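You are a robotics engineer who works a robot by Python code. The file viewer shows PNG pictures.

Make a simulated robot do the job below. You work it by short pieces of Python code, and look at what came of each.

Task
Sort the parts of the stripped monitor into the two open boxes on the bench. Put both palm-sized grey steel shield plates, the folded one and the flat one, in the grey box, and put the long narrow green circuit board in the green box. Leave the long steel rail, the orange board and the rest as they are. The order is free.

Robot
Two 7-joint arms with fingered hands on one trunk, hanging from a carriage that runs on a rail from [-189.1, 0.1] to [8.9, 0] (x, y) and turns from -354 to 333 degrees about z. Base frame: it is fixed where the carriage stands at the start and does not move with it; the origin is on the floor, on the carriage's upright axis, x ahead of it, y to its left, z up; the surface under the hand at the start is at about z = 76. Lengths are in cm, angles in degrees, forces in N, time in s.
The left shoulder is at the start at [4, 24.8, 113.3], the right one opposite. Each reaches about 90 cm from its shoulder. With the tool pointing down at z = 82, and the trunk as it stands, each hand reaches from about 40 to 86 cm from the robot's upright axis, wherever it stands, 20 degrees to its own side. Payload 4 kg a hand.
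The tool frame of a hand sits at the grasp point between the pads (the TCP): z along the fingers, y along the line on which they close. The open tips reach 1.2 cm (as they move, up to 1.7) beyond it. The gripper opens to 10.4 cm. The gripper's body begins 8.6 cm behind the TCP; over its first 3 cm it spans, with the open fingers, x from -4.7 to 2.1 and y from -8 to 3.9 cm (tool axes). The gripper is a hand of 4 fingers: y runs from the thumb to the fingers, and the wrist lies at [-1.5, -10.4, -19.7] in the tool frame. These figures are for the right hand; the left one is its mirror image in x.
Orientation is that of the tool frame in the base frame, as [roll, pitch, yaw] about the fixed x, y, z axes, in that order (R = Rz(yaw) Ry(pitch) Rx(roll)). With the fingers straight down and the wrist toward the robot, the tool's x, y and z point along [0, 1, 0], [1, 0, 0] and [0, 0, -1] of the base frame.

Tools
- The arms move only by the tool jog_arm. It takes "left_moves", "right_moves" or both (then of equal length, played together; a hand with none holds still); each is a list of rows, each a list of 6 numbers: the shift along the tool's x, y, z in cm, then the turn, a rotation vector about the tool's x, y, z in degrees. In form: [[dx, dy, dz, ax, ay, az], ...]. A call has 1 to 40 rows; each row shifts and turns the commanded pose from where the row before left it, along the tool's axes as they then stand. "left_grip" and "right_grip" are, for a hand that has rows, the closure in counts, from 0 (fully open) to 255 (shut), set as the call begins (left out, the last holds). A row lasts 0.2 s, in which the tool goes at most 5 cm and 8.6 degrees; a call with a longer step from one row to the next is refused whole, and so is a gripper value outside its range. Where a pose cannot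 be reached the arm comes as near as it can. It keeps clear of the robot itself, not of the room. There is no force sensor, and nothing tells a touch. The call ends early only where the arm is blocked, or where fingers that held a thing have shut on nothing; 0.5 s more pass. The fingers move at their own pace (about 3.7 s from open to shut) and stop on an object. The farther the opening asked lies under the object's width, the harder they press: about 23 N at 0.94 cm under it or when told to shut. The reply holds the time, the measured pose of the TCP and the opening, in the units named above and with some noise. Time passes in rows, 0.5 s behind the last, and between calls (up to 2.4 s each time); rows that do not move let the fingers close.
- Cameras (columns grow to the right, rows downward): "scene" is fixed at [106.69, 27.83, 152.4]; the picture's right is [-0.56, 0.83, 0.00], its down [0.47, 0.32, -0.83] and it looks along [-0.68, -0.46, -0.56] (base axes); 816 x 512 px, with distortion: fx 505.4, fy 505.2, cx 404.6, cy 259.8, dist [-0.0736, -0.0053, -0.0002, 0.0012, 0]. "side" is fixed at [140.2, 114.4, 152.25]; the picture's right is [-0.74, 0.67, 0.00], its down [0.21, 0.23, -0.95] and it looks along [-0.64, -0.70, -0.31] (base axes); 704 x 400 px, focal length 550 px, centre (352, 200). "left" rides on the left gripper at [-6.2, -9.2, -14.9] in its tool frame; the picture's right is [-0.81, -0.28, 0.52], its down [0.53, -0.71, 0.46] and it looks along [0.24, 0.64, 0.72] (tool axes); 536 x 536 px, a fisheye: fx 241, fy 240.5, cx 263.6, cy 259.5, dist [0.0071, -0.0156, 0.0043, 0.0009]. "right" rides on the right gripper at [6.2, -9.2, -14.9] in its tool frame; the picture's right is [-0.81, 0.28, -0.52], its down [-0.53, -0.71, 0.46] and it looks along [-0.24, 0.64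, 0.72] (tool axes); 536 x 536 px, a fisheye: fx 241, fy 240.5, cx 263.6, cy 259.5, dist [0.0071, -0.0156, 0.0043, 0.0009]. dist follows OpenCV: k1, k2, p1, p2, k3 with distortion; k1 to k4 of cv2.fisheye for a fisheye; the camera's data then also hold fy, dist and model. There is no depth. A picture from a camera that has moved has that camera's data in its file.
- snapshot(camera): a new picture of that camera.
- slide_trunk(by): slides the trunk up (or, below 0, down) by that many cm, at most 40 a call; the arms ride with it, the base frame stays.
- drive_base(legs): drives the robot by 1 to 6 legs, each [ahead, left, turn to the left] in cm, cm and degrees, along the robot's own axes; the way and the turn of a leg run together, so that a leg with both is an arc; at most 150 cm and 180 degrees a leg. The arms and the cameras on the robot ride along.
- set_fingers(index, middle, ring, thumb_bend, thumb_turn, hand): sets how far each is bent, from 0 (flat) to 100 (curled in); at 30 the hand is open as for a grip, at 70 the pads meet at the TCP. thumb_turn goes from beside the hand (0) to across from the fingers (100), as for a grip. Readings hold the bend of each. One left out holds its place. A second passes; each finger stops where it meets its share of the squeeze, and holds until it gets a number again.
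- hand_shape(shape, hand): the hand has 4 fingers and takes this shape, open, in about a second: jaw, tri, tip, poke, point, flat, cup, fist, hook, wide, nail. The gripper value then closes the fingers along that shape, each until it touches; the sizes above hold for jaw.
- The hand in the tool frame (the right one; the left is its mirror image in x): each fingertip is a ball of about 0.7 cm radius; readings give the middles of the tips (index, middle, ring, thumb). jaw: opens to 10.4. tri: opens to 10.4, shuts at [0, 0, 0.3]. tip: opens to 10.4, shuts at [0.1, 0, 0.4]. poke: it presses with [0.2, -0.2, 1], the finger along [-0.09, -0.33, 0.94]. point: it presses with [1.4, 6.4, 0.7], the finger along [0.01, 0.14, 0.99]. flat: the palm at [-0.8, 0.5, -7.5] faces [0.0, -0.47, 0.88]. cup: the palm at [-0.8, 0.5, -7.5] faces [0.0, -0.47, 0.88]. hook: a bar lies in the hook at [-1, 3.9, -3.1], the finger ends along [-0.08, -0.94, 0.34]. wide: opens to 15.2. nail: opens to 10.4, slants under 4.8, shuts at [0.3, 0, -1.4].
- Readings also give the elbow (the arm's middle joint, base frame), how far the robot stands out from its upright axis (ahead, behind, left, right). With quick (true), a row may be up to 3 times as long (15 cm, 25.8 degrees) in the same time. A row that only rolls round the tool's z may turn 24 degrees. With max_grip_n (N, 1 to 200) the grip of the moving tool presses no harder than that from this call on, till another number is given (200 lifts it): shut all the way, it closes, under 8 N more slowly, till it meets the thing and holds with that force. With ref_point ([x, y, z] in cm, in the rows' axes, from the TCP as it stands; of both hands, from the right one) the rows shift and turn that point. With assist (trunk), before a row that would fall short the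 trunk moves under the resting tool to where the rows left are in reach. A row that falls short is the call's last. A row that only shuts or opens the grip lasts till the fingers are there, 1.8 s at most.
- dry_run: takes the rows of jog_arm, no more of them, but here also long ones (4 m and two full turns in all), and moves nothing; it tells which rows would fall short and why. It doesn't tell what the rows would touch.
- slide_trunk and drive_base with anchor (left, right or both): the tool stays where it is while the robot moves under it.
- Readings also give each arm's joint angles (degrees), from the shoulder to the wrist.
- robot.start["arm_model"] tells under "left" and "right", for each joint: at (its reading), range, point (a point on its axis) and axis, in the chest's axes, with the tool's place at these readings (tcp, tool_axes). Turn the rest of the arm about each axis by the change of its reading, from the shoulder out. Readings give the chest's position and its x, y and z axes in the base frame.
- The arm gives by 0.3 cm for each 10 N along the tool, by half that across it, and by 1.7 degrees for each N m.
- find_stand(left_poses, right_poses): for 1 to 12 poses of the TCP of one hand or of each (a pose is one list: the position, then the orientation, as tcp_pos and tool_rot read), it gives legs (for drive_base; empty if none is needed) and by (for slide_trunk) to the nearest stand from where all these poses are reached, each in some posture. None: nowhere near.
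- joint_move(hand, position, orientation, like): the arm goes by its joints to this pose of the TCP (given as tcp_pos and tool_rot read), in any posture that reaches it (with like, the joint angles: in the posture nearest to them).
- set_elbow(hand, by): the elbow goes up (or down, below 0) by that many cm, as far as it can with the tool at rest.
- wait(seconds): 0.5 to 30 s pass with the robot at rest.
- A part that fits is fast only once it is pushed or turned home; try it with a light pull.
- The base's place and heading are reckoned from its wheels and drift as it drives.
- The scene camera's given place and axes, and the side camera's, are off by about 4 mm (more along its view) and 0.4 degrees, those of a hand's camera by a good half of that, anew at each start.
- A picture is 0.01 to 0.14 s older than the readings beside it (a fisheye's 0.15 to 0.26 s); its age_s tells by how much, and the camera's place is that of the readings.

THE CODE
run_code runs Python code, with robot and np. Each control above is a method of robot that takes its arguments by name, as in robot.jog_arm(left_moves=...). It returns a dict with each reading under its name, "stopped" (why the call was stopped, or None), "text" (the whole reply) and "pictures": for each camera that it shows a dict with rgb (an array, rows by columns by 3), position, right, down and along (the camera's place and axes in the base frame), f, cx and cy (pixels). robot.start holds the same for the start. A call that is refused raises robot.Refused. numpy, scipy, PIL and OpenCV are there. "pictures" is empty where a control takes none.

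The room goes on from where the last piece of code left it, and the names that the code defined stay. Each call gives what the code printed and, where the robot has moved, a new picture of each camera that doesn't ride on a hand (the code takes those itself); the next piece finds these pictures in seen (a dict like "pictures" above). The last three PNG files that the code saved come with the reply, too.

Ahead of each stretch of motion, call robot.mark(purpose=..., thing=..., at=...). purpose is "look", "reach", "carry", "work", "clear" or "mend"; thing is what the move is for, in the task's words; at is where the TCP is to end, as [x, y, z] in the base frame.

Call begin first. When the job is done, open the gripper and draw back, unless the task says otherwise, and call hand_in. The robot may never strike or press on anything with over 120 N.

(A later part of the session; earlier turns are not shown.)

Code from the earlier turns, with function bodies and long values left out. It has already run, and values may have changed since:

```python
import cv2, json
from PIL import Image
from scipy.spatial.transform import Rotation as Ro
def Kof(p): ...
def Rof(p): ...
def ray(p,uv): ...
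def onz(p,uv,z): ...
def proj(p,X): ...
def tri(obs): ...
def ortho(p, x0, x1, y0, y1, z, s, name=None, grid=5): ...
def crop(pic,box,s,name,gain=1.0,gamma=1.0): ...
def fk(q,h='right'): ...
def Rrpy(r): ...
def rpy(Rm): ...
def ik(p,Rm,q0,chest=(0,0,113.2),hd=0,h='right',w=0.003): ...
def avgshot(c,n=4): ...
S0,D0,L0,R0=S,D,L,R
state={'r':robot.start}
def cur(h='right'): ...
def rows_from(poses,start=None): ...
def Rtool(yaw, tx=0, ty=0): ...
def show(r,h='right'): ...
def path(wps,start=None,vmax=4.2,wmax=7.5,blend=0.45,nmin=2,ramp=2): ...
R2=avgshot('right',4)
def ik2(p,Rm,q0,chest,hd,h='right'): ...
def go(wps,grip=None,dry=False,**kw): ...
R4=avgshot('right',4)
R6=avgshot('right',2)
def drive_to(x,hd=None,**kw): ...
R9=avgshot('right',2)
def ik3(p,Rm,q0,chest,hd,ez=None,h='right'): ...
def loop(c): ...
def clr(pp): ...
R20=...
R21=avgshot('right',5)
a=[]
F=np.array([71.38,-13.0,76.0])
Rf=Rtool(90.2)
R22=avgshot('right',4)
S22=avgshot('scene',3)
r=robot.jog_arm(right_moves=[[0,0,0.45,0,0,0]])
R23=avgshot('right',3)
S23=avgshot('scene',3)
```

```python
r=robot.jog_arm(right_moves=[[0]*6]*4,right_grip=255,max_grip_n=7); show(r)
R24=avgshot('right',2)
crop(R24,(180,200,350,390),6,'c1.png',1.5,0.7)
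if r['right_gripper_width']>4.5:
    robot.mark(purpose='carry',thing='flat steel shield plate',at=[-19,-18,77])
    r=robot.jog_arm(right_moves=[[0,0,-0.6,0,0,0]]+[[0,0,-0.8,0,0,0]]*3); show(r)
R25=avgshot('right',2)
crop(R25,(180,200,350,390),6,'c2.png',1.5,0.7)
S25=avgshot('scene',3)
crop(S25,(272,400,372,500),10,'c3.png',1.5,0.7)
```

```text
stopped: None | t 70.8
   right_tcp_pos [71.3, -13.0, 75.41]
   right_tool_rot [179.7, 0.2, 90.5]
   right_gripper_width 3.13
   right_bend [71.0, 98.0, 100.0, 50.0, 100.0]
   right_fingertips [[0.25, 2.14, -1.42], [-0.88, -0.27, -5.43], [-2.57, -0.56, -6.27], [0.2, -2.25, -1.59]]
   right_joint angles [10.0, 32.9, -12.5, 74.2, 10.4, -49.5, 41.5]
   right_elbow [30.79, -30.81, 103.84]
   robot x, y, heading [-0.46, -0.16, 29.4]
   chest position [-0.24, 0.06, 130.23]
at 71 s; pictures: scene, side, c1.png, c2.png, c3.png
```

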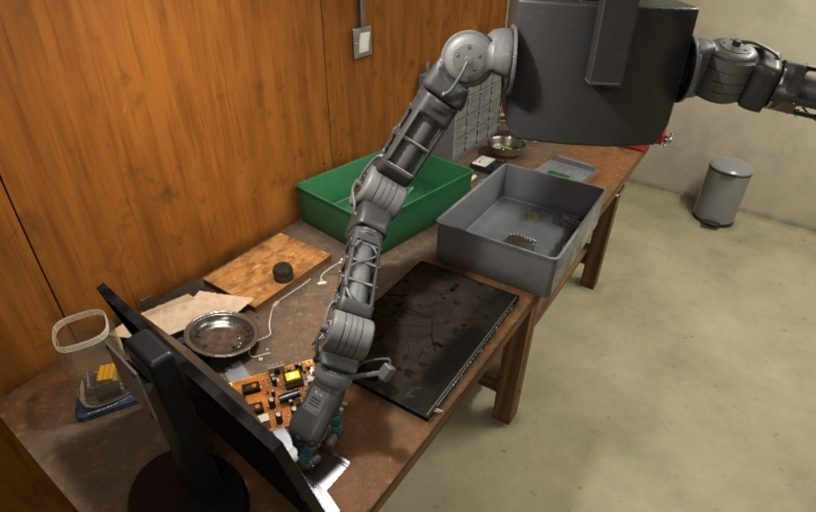

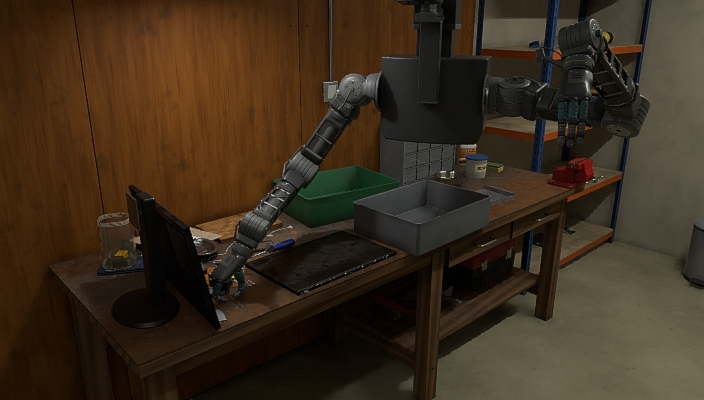

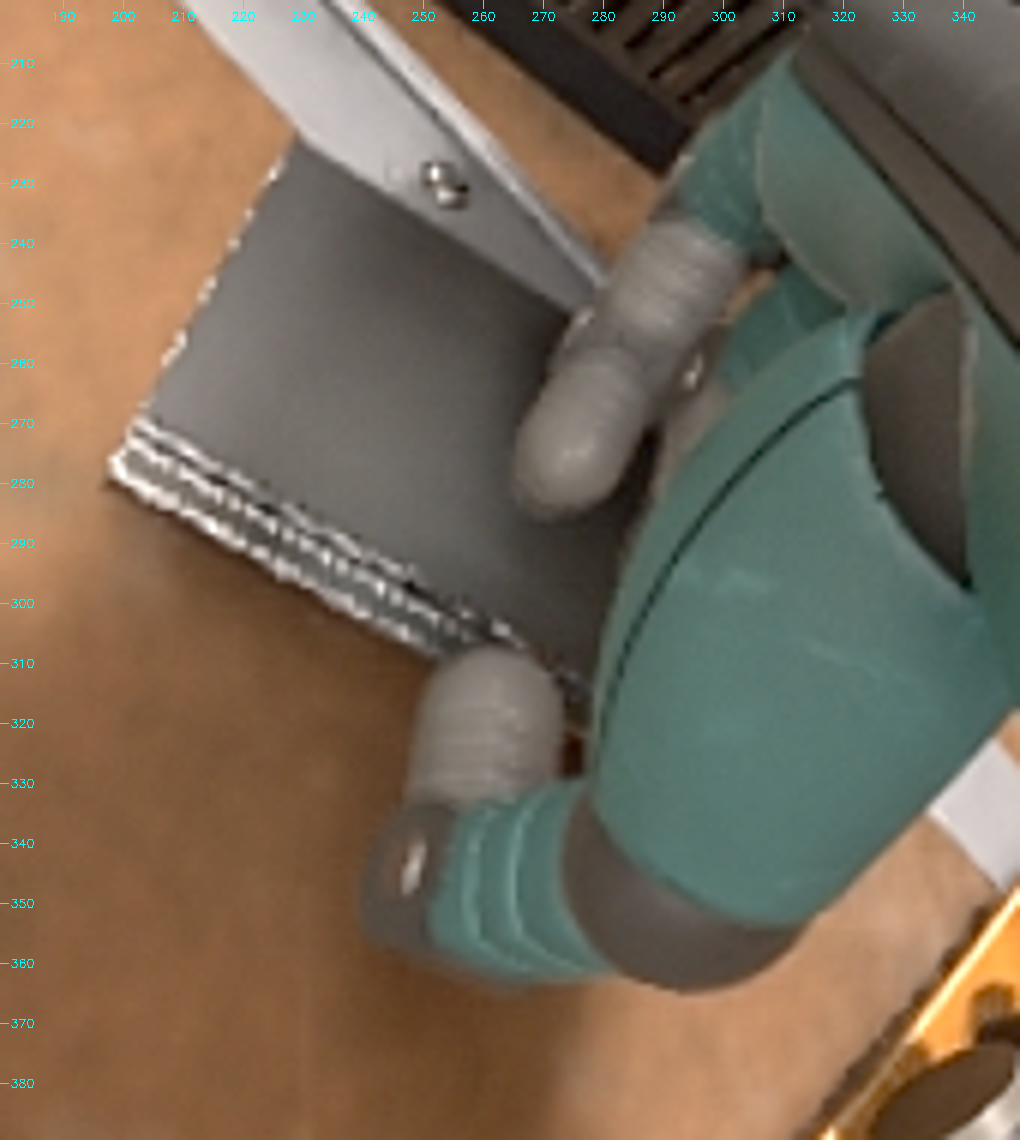

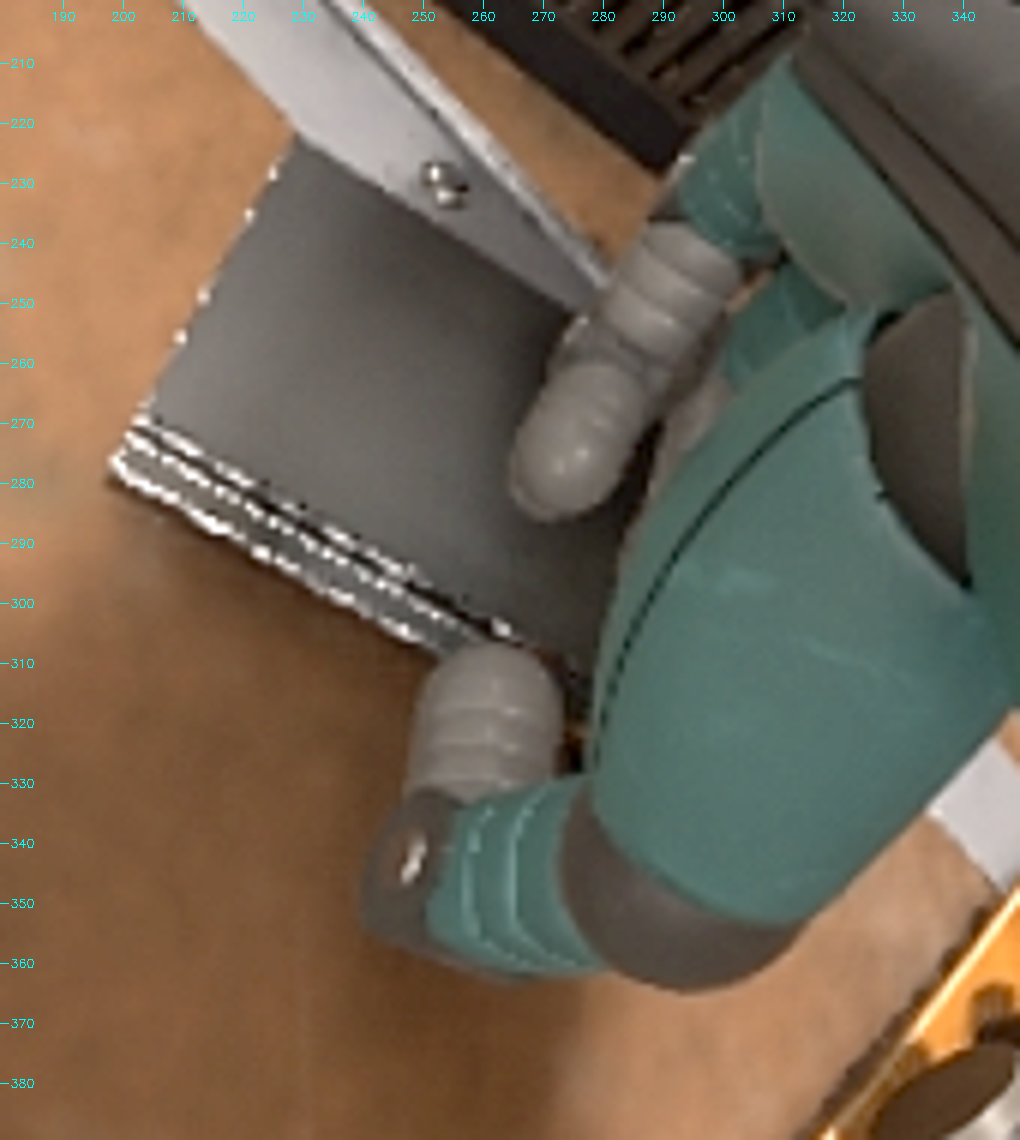

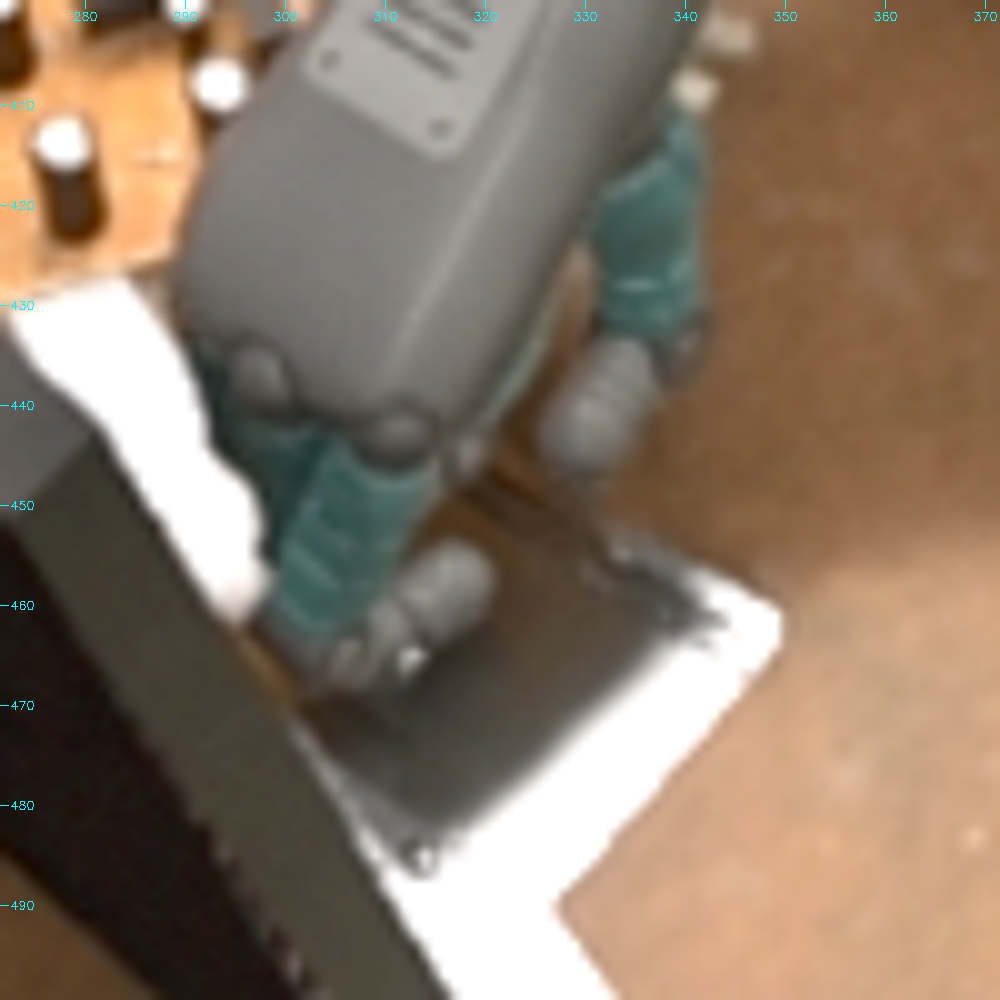

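```python
R25=avgshot('right',3)
ortho(R25,64,80,-22,-4,76.15,60,'o1.png',1)
a=[]
for pic,box,g in [(R4,(215,345,260,390),2),(R9,(215,345,260,390),1.2),(S0,(715,375,775,435),1.5),(L0,(270,345,320,395),1.5),(R0,(215,345,265,395),1.3),(R2,(215,345,260,390),2)]:
    a.append(cv2.resize(np.clip(pic['rgb'][box[1]:box[3],box[0]:box[2]]*float(g),0,255).astype(np.uint8),(420,420),interpolation=cv2.INTER_CUBIC))
Image.fromarray(np.vstack([np.hstack(a[:3]),np.hstack(a[3:])])).save('c2.png')
def Rside(az,dn=0):
    z=np.array([np.cos(np.radians(az)),np.sin(np.radians(az)),0]); y=np.array([0,0,-1.]); x=np.cross(y,z)
    return np.c_[x,y,z]@Ro.from_euler('x',-dn,degrees=True).as_matrix()
q=np.array(state['r']['right_joint angles'])
for cx,hd,cz in [(-0.3,29.4,130.2),(8.6,29.4,130.2),(8.6,45,130.2),(8.6,29.4,120)]:
  for az in [-20,-35,-50,-70,-90]:
    qq=q.copy()
    for p_,R_ in path([((70,2,76.2),Rside(az))],start=(np.array([70,-3,80.]),Rf),wmax=20):
        qq,e,pp=ik2(p_,R_,qq,(cx,0,cz),hd)
    print(cx,hd,cz,az,qq.round(0),round(e,2),pp[3])
```

```text
-0.3 29.4 130.2 -20 [ 41.  17. -75.  48.  -6. -68. -67.] 0.0 [ 37.28 -15.02 106.52]
-0.3 29.4 130.2 -35 [ 48.  -4. -75.  11.   1. -63. -62.] 0.04 [ 34.28  -3.34 109.27]
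-0.3 29.4 130.2 -50 [ 49.  -4. -61.  10.  -4. -68. -59.] 2.78 [ 35.    -2.81 110.38]
-0.3 29.4 130.2 -70 [ 52.  -3. -59.  10.   4. -75. -52.] 6.34 [ 36.19  -2.68 111.76]
-0.3 29.4 130.2 -90 [ 55.  -2. -56.  10.  12. -80. -43.] 9.6 [ 37.6   -3.08 113.08]
8.6 29.4 130.2 -20 [ 32.  22. -73.  68. -12. -81. -64.] 0.0 [ 43.79 -19.4  104.1 ]
8.6 29.4 130.2 -35 [ 37.  13. -74.  53.  -4. -87. -57.] 0.0 [ 44.05 -13.64 105.  ]
8.6 29.4 130.2 -50 [ 47.   1. -85.  29.  15. -85. -49.] 0.0 [ 43.76  -5.8  108.06]
8.6 29.4 130.2 -70 [ 50.  -7. -73.  10.  16. -84. -45.] 2.76 [ 42.55  -1.23 110.5 ]
8.6 29.4 130.2 -90 [ 52.  -5. -61.  10.  16. -88. -37.] 5.74 [ 44.38  -1.77 111.83]
8.6 45 130.2 -20 [ 11.  33. -48.  82. -19. -85. -65.] 0.0 [ 45.43 -20.59 102.68]
8.6 45 130.2 -35 [ 47.  35. -98.  72.  23. -91. -35.] 0.0 [ 54.7  -11.51 110.43]
8.6 45 130.2 -50 [  54.   27. -107.   59.   43.  -90.  -29.] 0.0 [ 54.52  -6.42 111.73]
8.6 45 130.2 -70 [  54.   16. -106.   32.   57.  -90.  -31.] 0.0 [ 51.11  -1.1  110.54]
8.6 45 130.2 -90 [ 52.   9. -87.  10.  52. -91. -33.] 2.07 [ 48.51   2.13 110.28]
8.6 29.4 120 -20 [  63.   31. -108.   89.   19.  -91.  -49.] 0.0 [ 53.56 -19.49 105.71]
8.6 29.4 120 -35 [  69.   22. -114.   77.   36.  -94.  -40.] 0.0 [ 53.79 -13.97 107.41]
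8.6 29.4 120 -50 [  70.   14. -117.   63.   50.  -95.  -35.] 0.0 [ 52.75  -9.63 107.73]
8.6 29.4 120 -70 [  67.    3. -116.   35.   63.  -97.  -37.] 0.0 [ 49.25  -4.13 105.96]
8.6 29.4 120 -90 [  64.   -6. -110.   10.   68.  -98.  -38.] 2.21 [ 45.87  -0.51 104.88]
at 71 s; pictures: o1.png, c2.png
```

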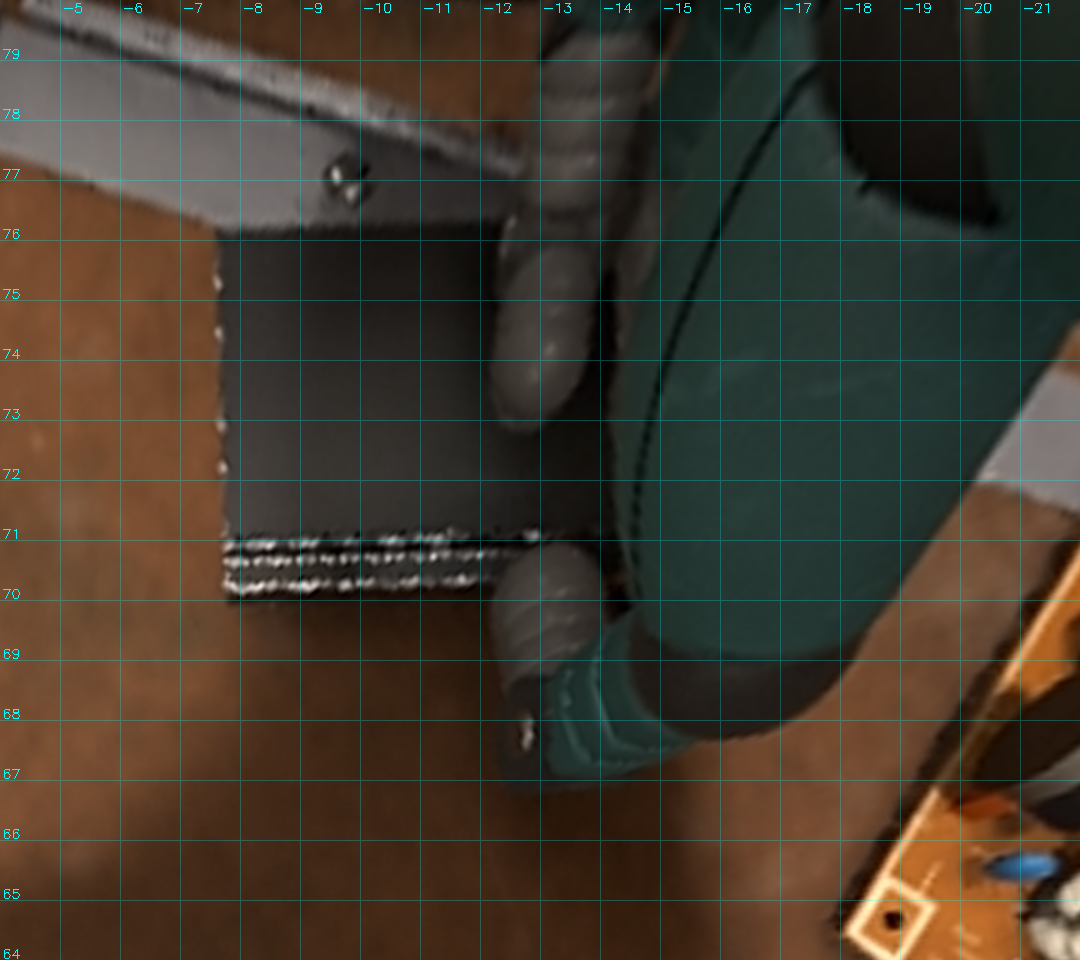

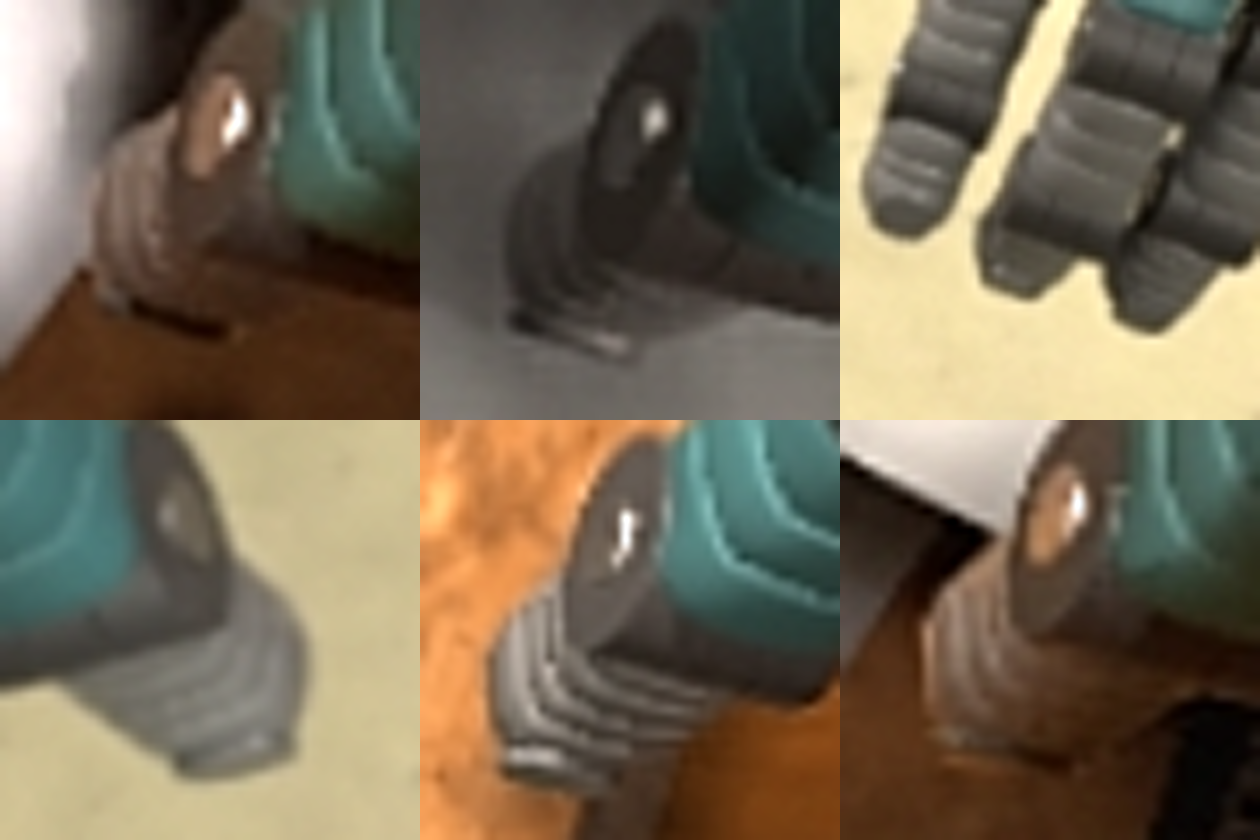

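```python
robot.mark(purpose='mend',thing='flat steel shield plate',at=[68.9,-13,75.5])
r=robot.jog_arm(right_moves=[[0,-0.6,0,0,0,0]]*4); show(r)
R26=avgshot('right',3)
ortho(R26,62,80,-22,-4,76.15,55,'o1.png',1)
crop(R26,(180,200,350,390),6,'c2.png',1.5,0.7)
S26=avgshot('scene',3)
crop(S26,(272,400,372,500),10,'c3.png',1.5,0.7)
```

```text
stopped: stopped in row 3 (right hand): the held thing left the tool; the commanded pose is now the measured one | t 72.1
   right_tcp_pos [70.15, -12.96, 75.44]
   right_tool_rot [179.6, 0.2, 90.4]
   right_gripper_width 1.13
   right_bend [76.0, 93.0, 95.0, 50.0, 100.0]
   right_fingertips [[0.38, 0.6, -1.36], [-0.93, -0.47, -4.69], [-2.56, -0.73, -5.59], [0.15, -2.06, -1.53]]
   right_joint angles [7.5, 33.2, -11.9, 77.4, 9.6, -50.4, 42.8]
   right_elbow [29.59, -31.77, 103.41]
   robot x, y, heading [-0.46, -0.16, 29.4]
   chest position [-0.25, 0.06, 130.23]
at 72 s; pictures: scene, side, o1.png, c2.png, c3.png
```

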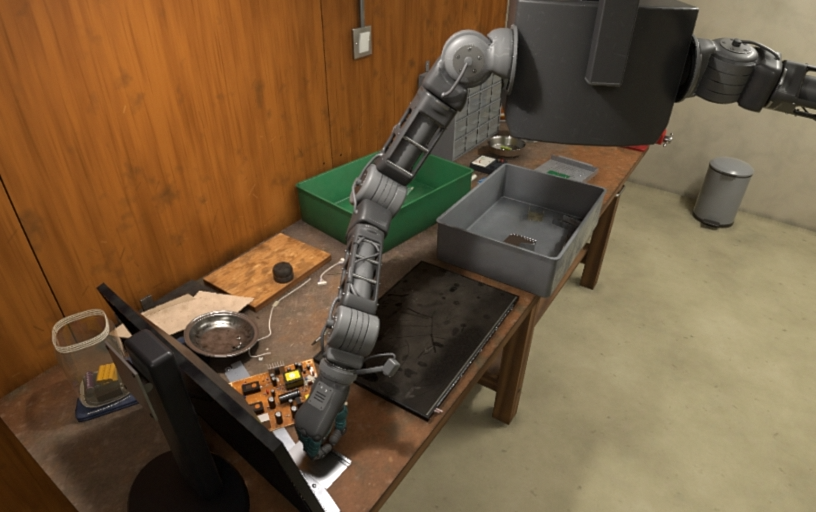

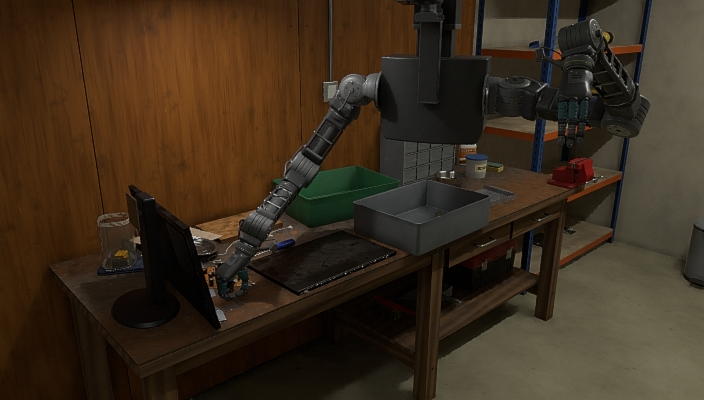

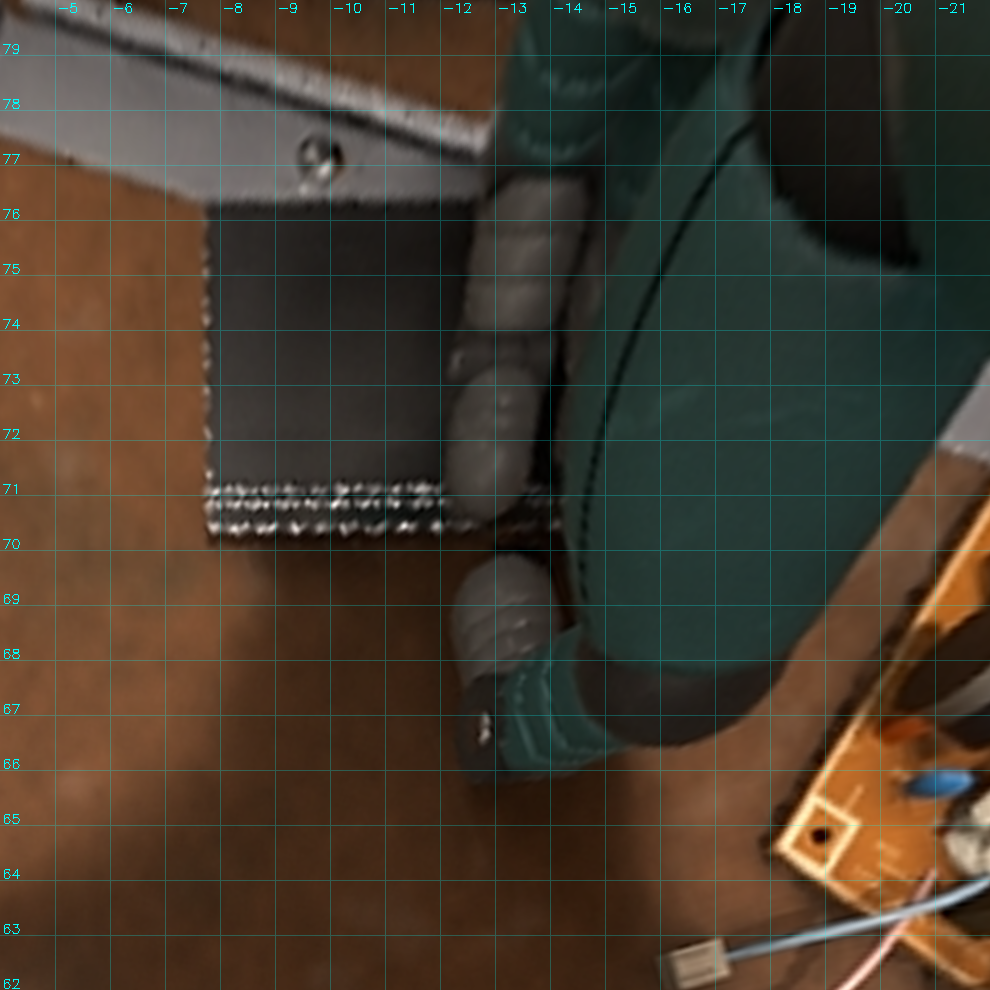

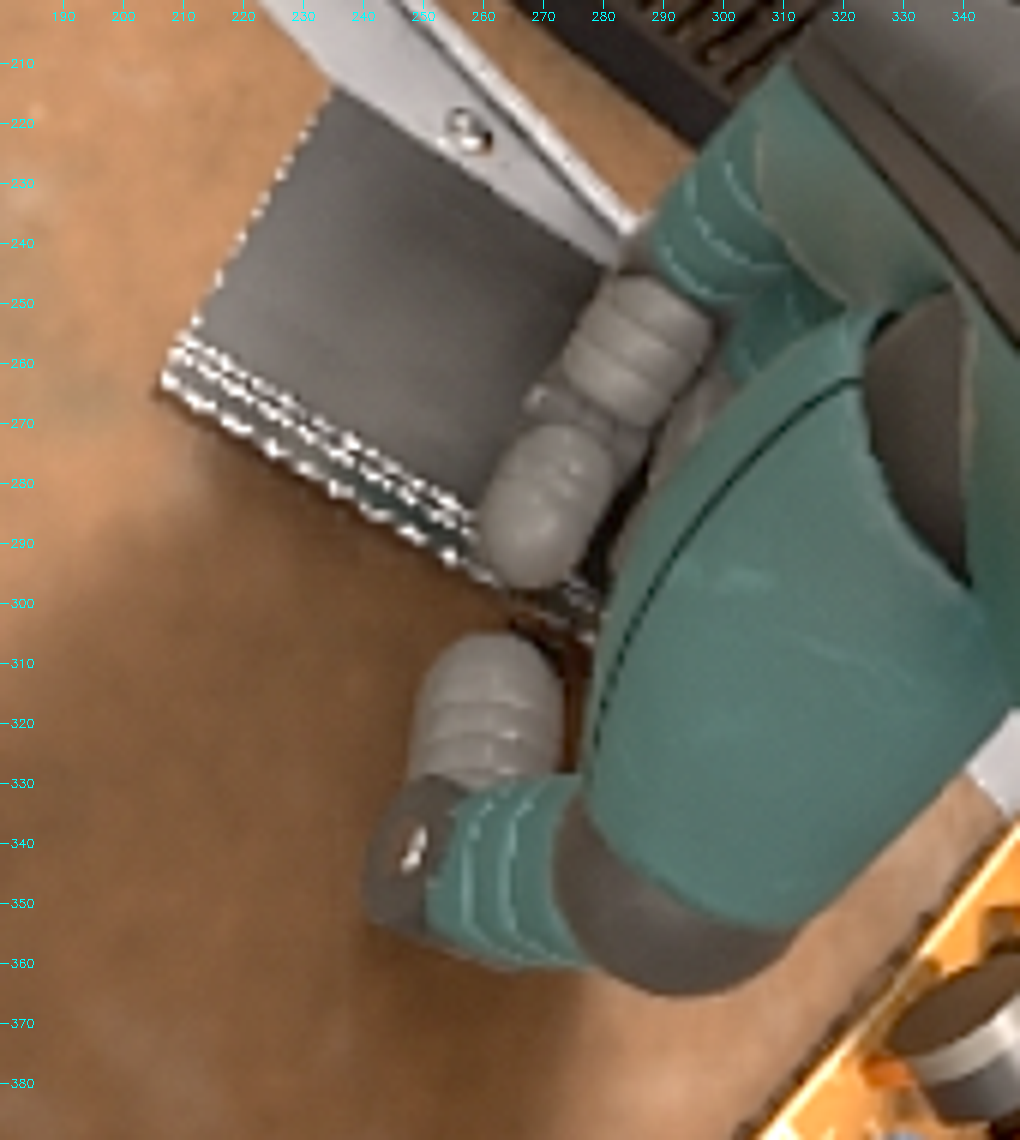

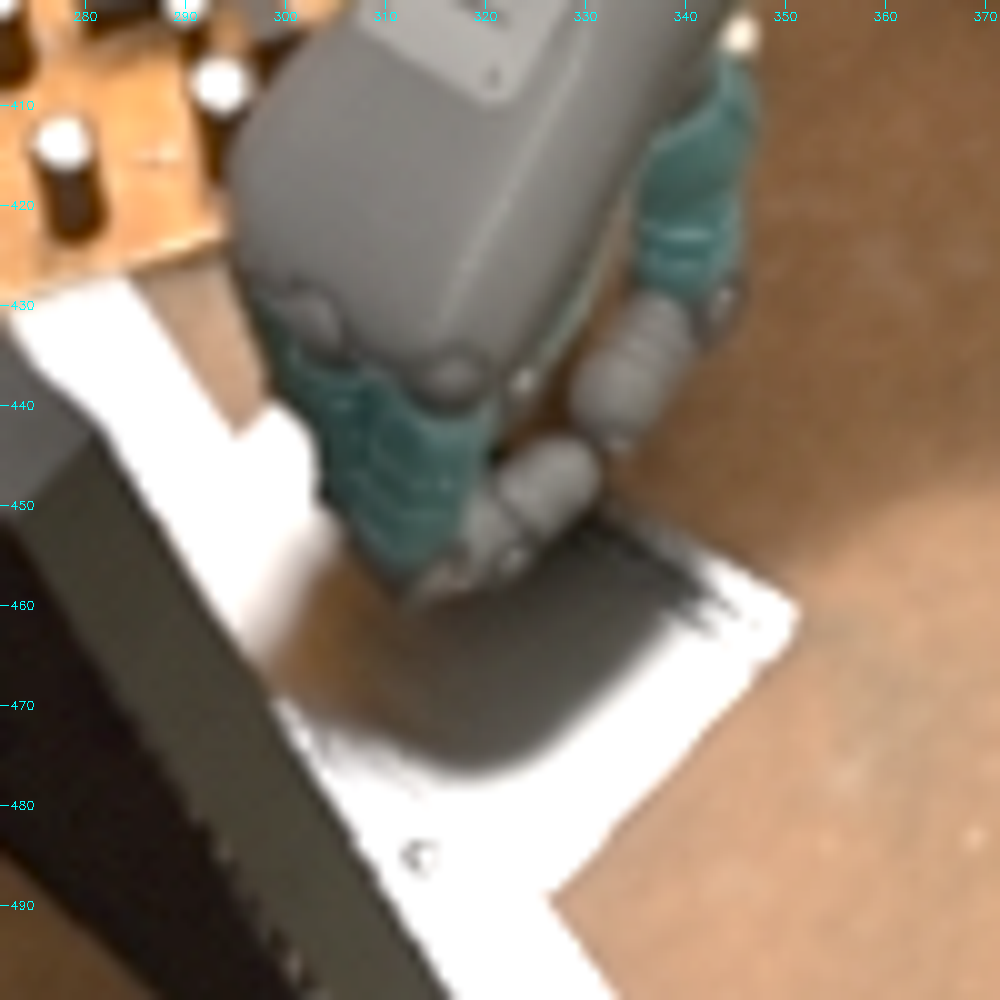

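```python
robot.mark(purpose='mend',thing='flat steel shield plate',at=[62,-14.5,80])
r=go([((69.8,-13,79),Rf),((62.5,-14.5,80.5),Rtool(100))],vmax=2.5,ramp=1,grip=135)
r=robot.hand_shape(shape='flat',hand='right'); show(r)
R27=avgshot('right',3); S27=avgshot('scene',3)
a=[ortho(R27,58,84,-22,4,76.1,22,None,2),ortho(R21,58,84,-22,4,76.1,22,None,2)]
b=[ortho(S27,58,84,-22,4,76.1,22,None,2),ortho(R20,58,84,-22,4,76.1,22,None,2)]
Image.fromarray(np.vstack([np.hstack(a),np.hstack(b)])).save('o1.png')
crop(R27,(0,0,536,536),2,'c1.png',1.2,0.8)
```

```text
6 rows
stopped: None | t 74.1
   right_tcp_pos [62.21, -14.44, 80.47]
   right_tool_rot [179.8, 0.1, 99.9]
   right_gripper_width 4.9
   right_bend [59.0, 93.0, 95.0, 38.0, 100.0]
   right_fingertips [[0.08, 3.07, -1.26], [-0.93, -0.47, -4.69], [-2.53, -0.7, -5.56], [0.12, -3.23, -1.38]]
   right_joint angles [-10.8, 42.4, -5.5, 101.6, 16.9, -53.7, 40.3]
   right_elbow [24.84, -39.29, 105.64]
   robot x, y, heading [-0.46, -0.16, 29.4]
   chest position [-0.24, 0.06, 130.23]
stopped: None | t 75.0
   right_tcp_pos [62.26, -14.45, 80.47]
   right_tool_rot [179.8, 0.1, 99.9]
   right_gripper_width 9.57
   right_bend [3.0, 5.0, 4.0, 33.0, 12.0]
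   right_fingertips [[1.06, 9.37, -2.25], [-1.1, 9.99, -1.32], [-3.23, 9.42, -2.06], [4.76, 5.25, -4.59]]
   right_joint angles [-10.7, 42.4, -5.5, 101.5, 17.0, -53.8, 40.2]
   right_elbow [24.62, -38.98, 105.98]
   robot x, y, heading [-0.46, -0.16, 29.4]
   chest position [-0.23, 0.06, 130.23]
at 75 s; pictures: scene, side, o1.png, c1.png
```

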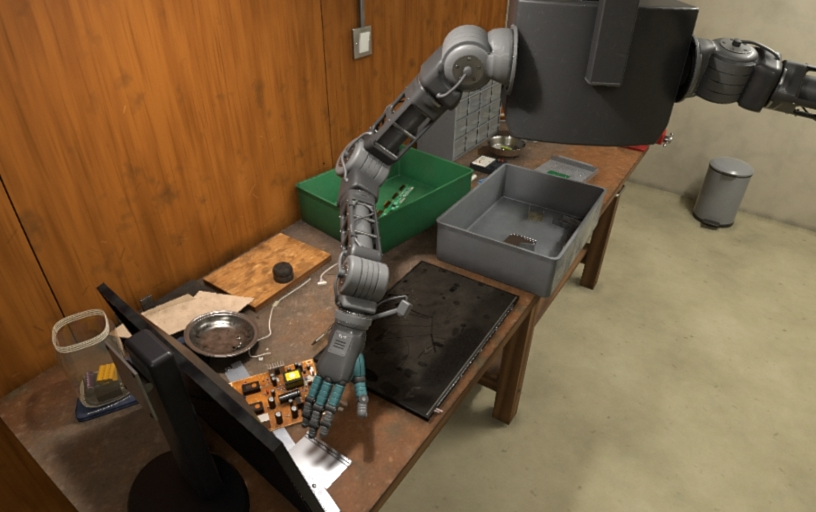

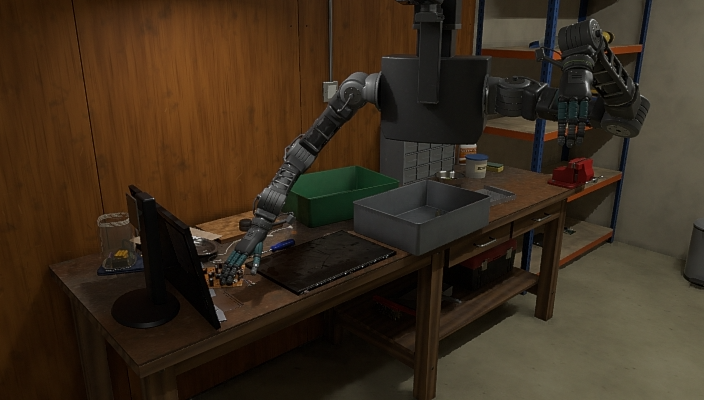

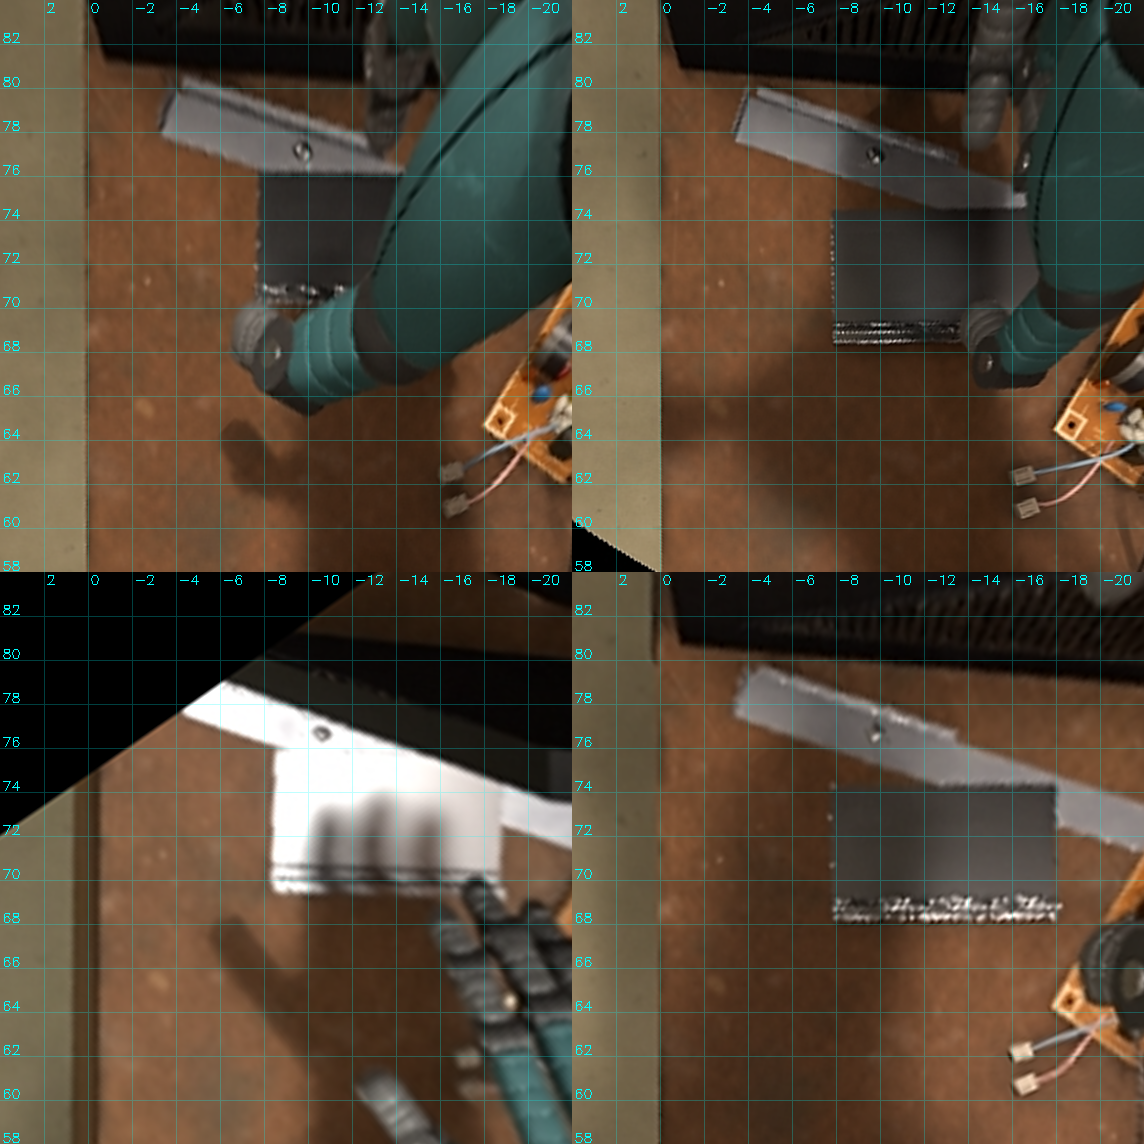

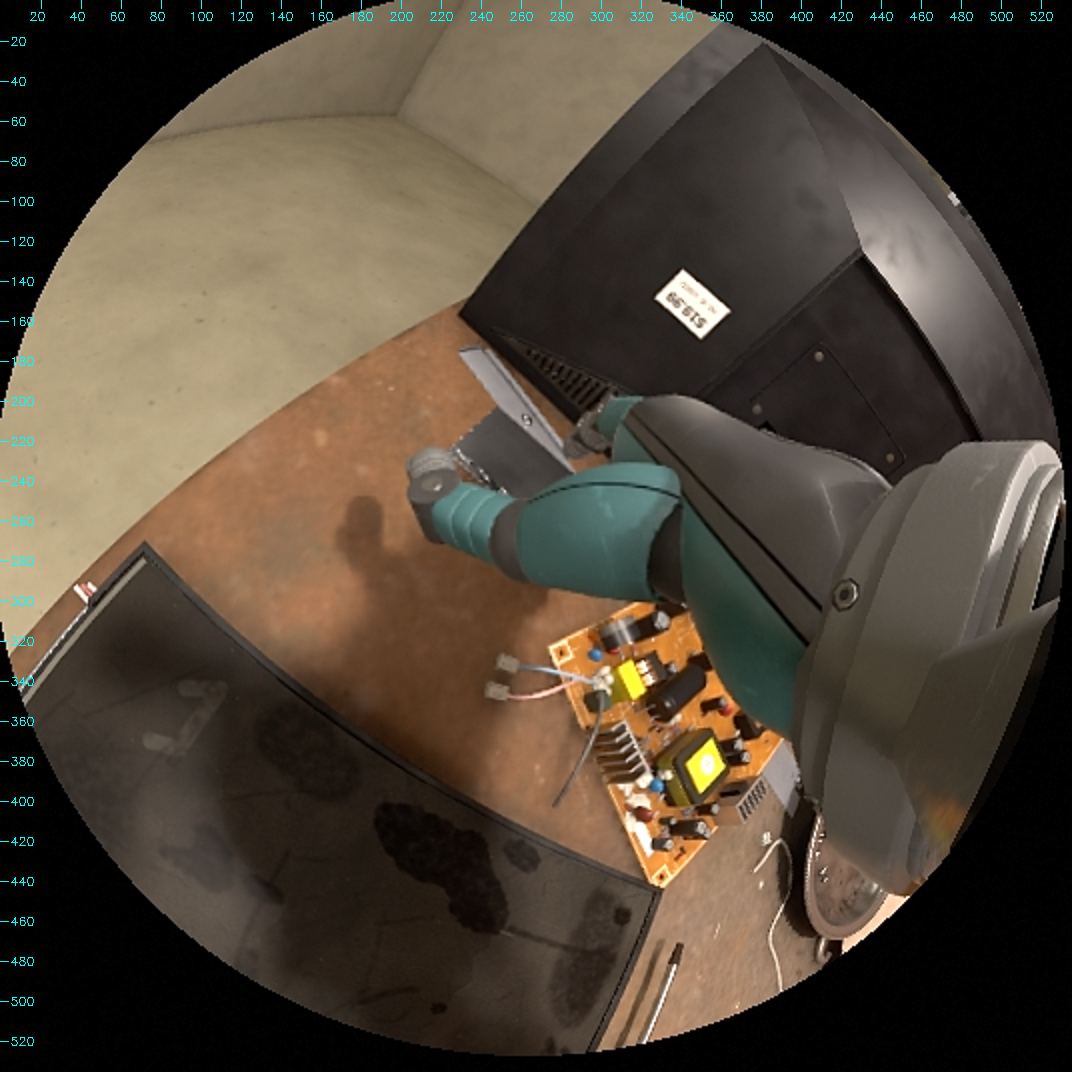

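```python
Rs=Rtool(100)
robot.mark(purpose='work',thing='flat steel shield plate',at=[59.3,-2.8,74.9])
p0=np.array([62.5,-14.4,74.9])
ps=path([(p0,Rs)],vmax=2,ramp=1)+[(p0,Rs)]+path([(p0+[-2.3,2.6,0],Rs)],start=(p0,Rs),vmax=1.1,ramp=1)
rows=rows_from(ps)
assert robot.dry_run(right_moves=rows)['text'].startswith('every')
r=robot.jog_arm(right_moves=rows); show(r); cmd=ps[-1]
R28=avgshot('right',3); S28=avgshot('scene',3)
a=[ortho(R28,58,84,-22,4,76.1,22,None,2),ortho(S28,58,84,-22,4,76.1,22,None,2)]
Image.fromarray(np.hstack(a)).save('o1.png')
crop(S28,(272,400,372,500),10,'c3.png',1.2,0.8)
```

```text
stopped: None | t 77.5
   right_tcp_pos [60.39, -11.88, 75.03]
   right_tool_rot [-180.0, 0.0, 100.3]
   right_gripper_width 9.57
   right_bend [0.0, 0.0, 0.0, 32.0, 0.0]
   right_fingertips [[1.17, 9.56, -2.38], [-1.03, 10.58, -1.94], [-3.28, 9.76, -2.41], [4.07, 5.66, -4.69]]
   right_joint angles [-9.1, 36.0, -10.4, 95.4, 9.3, -49.2, 42.0]
   right_elbow [23.84, -36.45, 103.63]
   robot x, y, heading [-0.46, -0.16, 29.4]
   chest position [-0.28, -0.06, 130.39]
at 77 s; pictures: scene, side, o1.png, c3.png
```

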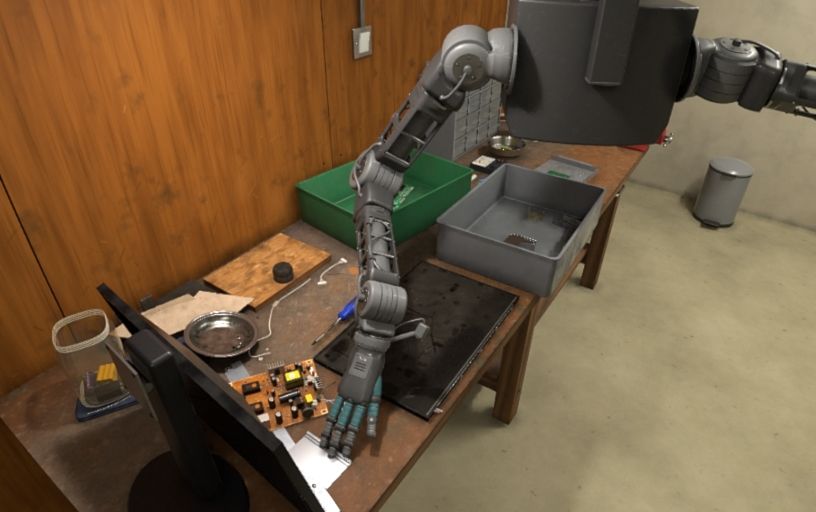

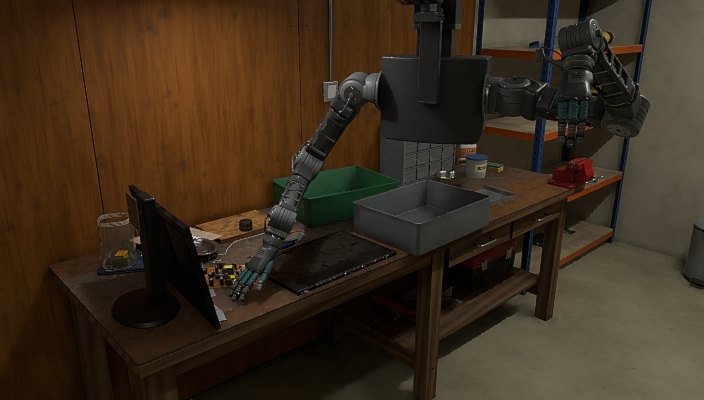

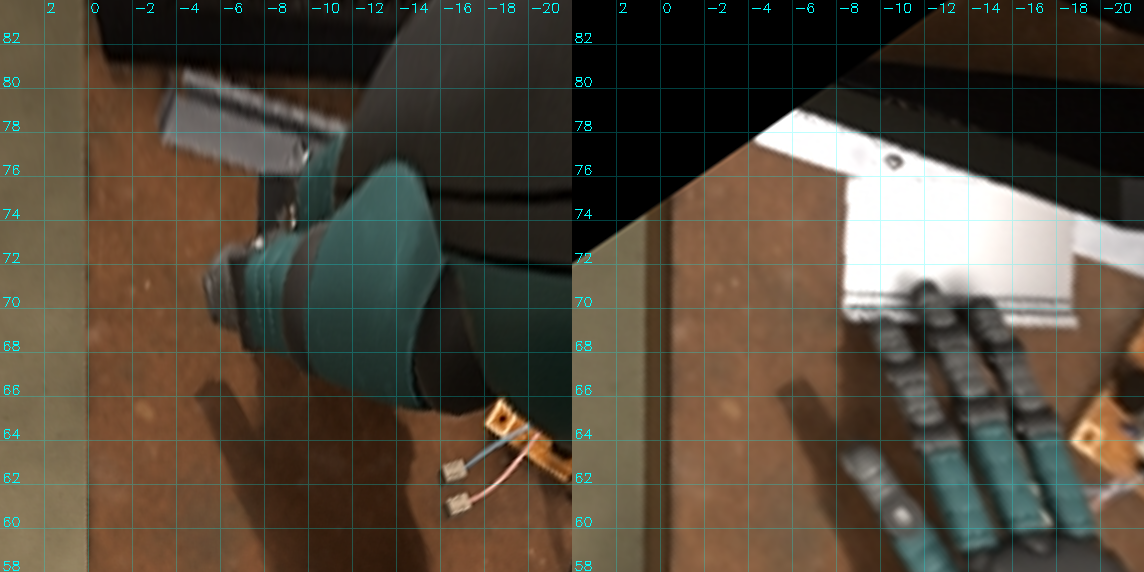

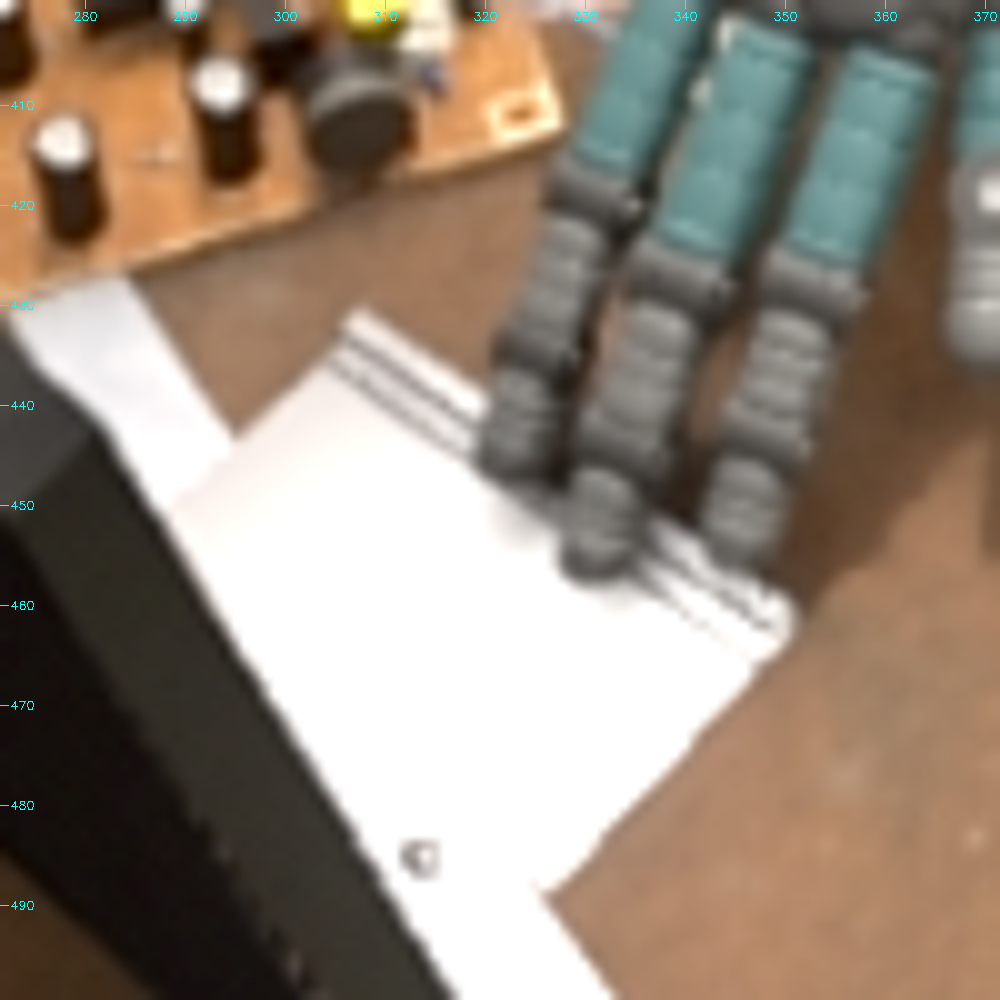

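```python
robot.mark(purpose='work',thing='flat steel shield plate',at=[59.3,-2.8,74.0])
p0=np.array([62.3,-14.2,73.9])
ps=path([(p0+[0,0,1.5],Rs),(p0,Rs)],vmax=1.5,ramp=1,blend=0.3)+[(p0,Rs)]+path([(p0+[-2.0,2.6,0],Rs)],start=(p0,Rs),vmax=1.1,ramp=1)
rows=rows_from(ps)
assert robot.dry_run(right_moves=rows)['text'].startswith('every')
r=robot.jog_arm(right_moves=rows); show(r); cmd=ps[-1]
R28=avgshot('right',3); S28=avgshot('scene',3)
a=[ortho(R28,58,84,-22,4,76.1,22,None,2),ortho(S28,58,84,-22,4,76.1,22,None,2)]
Image.fromarray(np.hstack(a)).save('o1.png')
crop(S28,(272,400,392,500),9,'c3.png',1.2,0.8)
```

```text
stopped: None | t 79.7
   right_tcp_pos [60.73, -11.6, 74.24]
   right_tool_rot [179.0, 0.0, 99.7]
   right_gripper_width 0.02
   right_bend [0.0, 0.0, 0.0, 32.0, 0.0]
   right_fingertips [[1.17, 9.56, -2.38], [-1.11, 10.82, -2.2], [-3.28, 9.76, -2.41], [4.07, 5.66, -4.69]]
   right_joint angles [-8.8, 34.3, -10.2, 93.8, 6.9, -47.7, 42.5]
   right_elbow [23.34, -35.74, 103.26]
   robot x, y, heading [-0.46, -0.16, 29.4]
   chest position [-0.23, -0.07, 130.4]
at 80 s; pictures: scene, side, o1.png, c3.png
```

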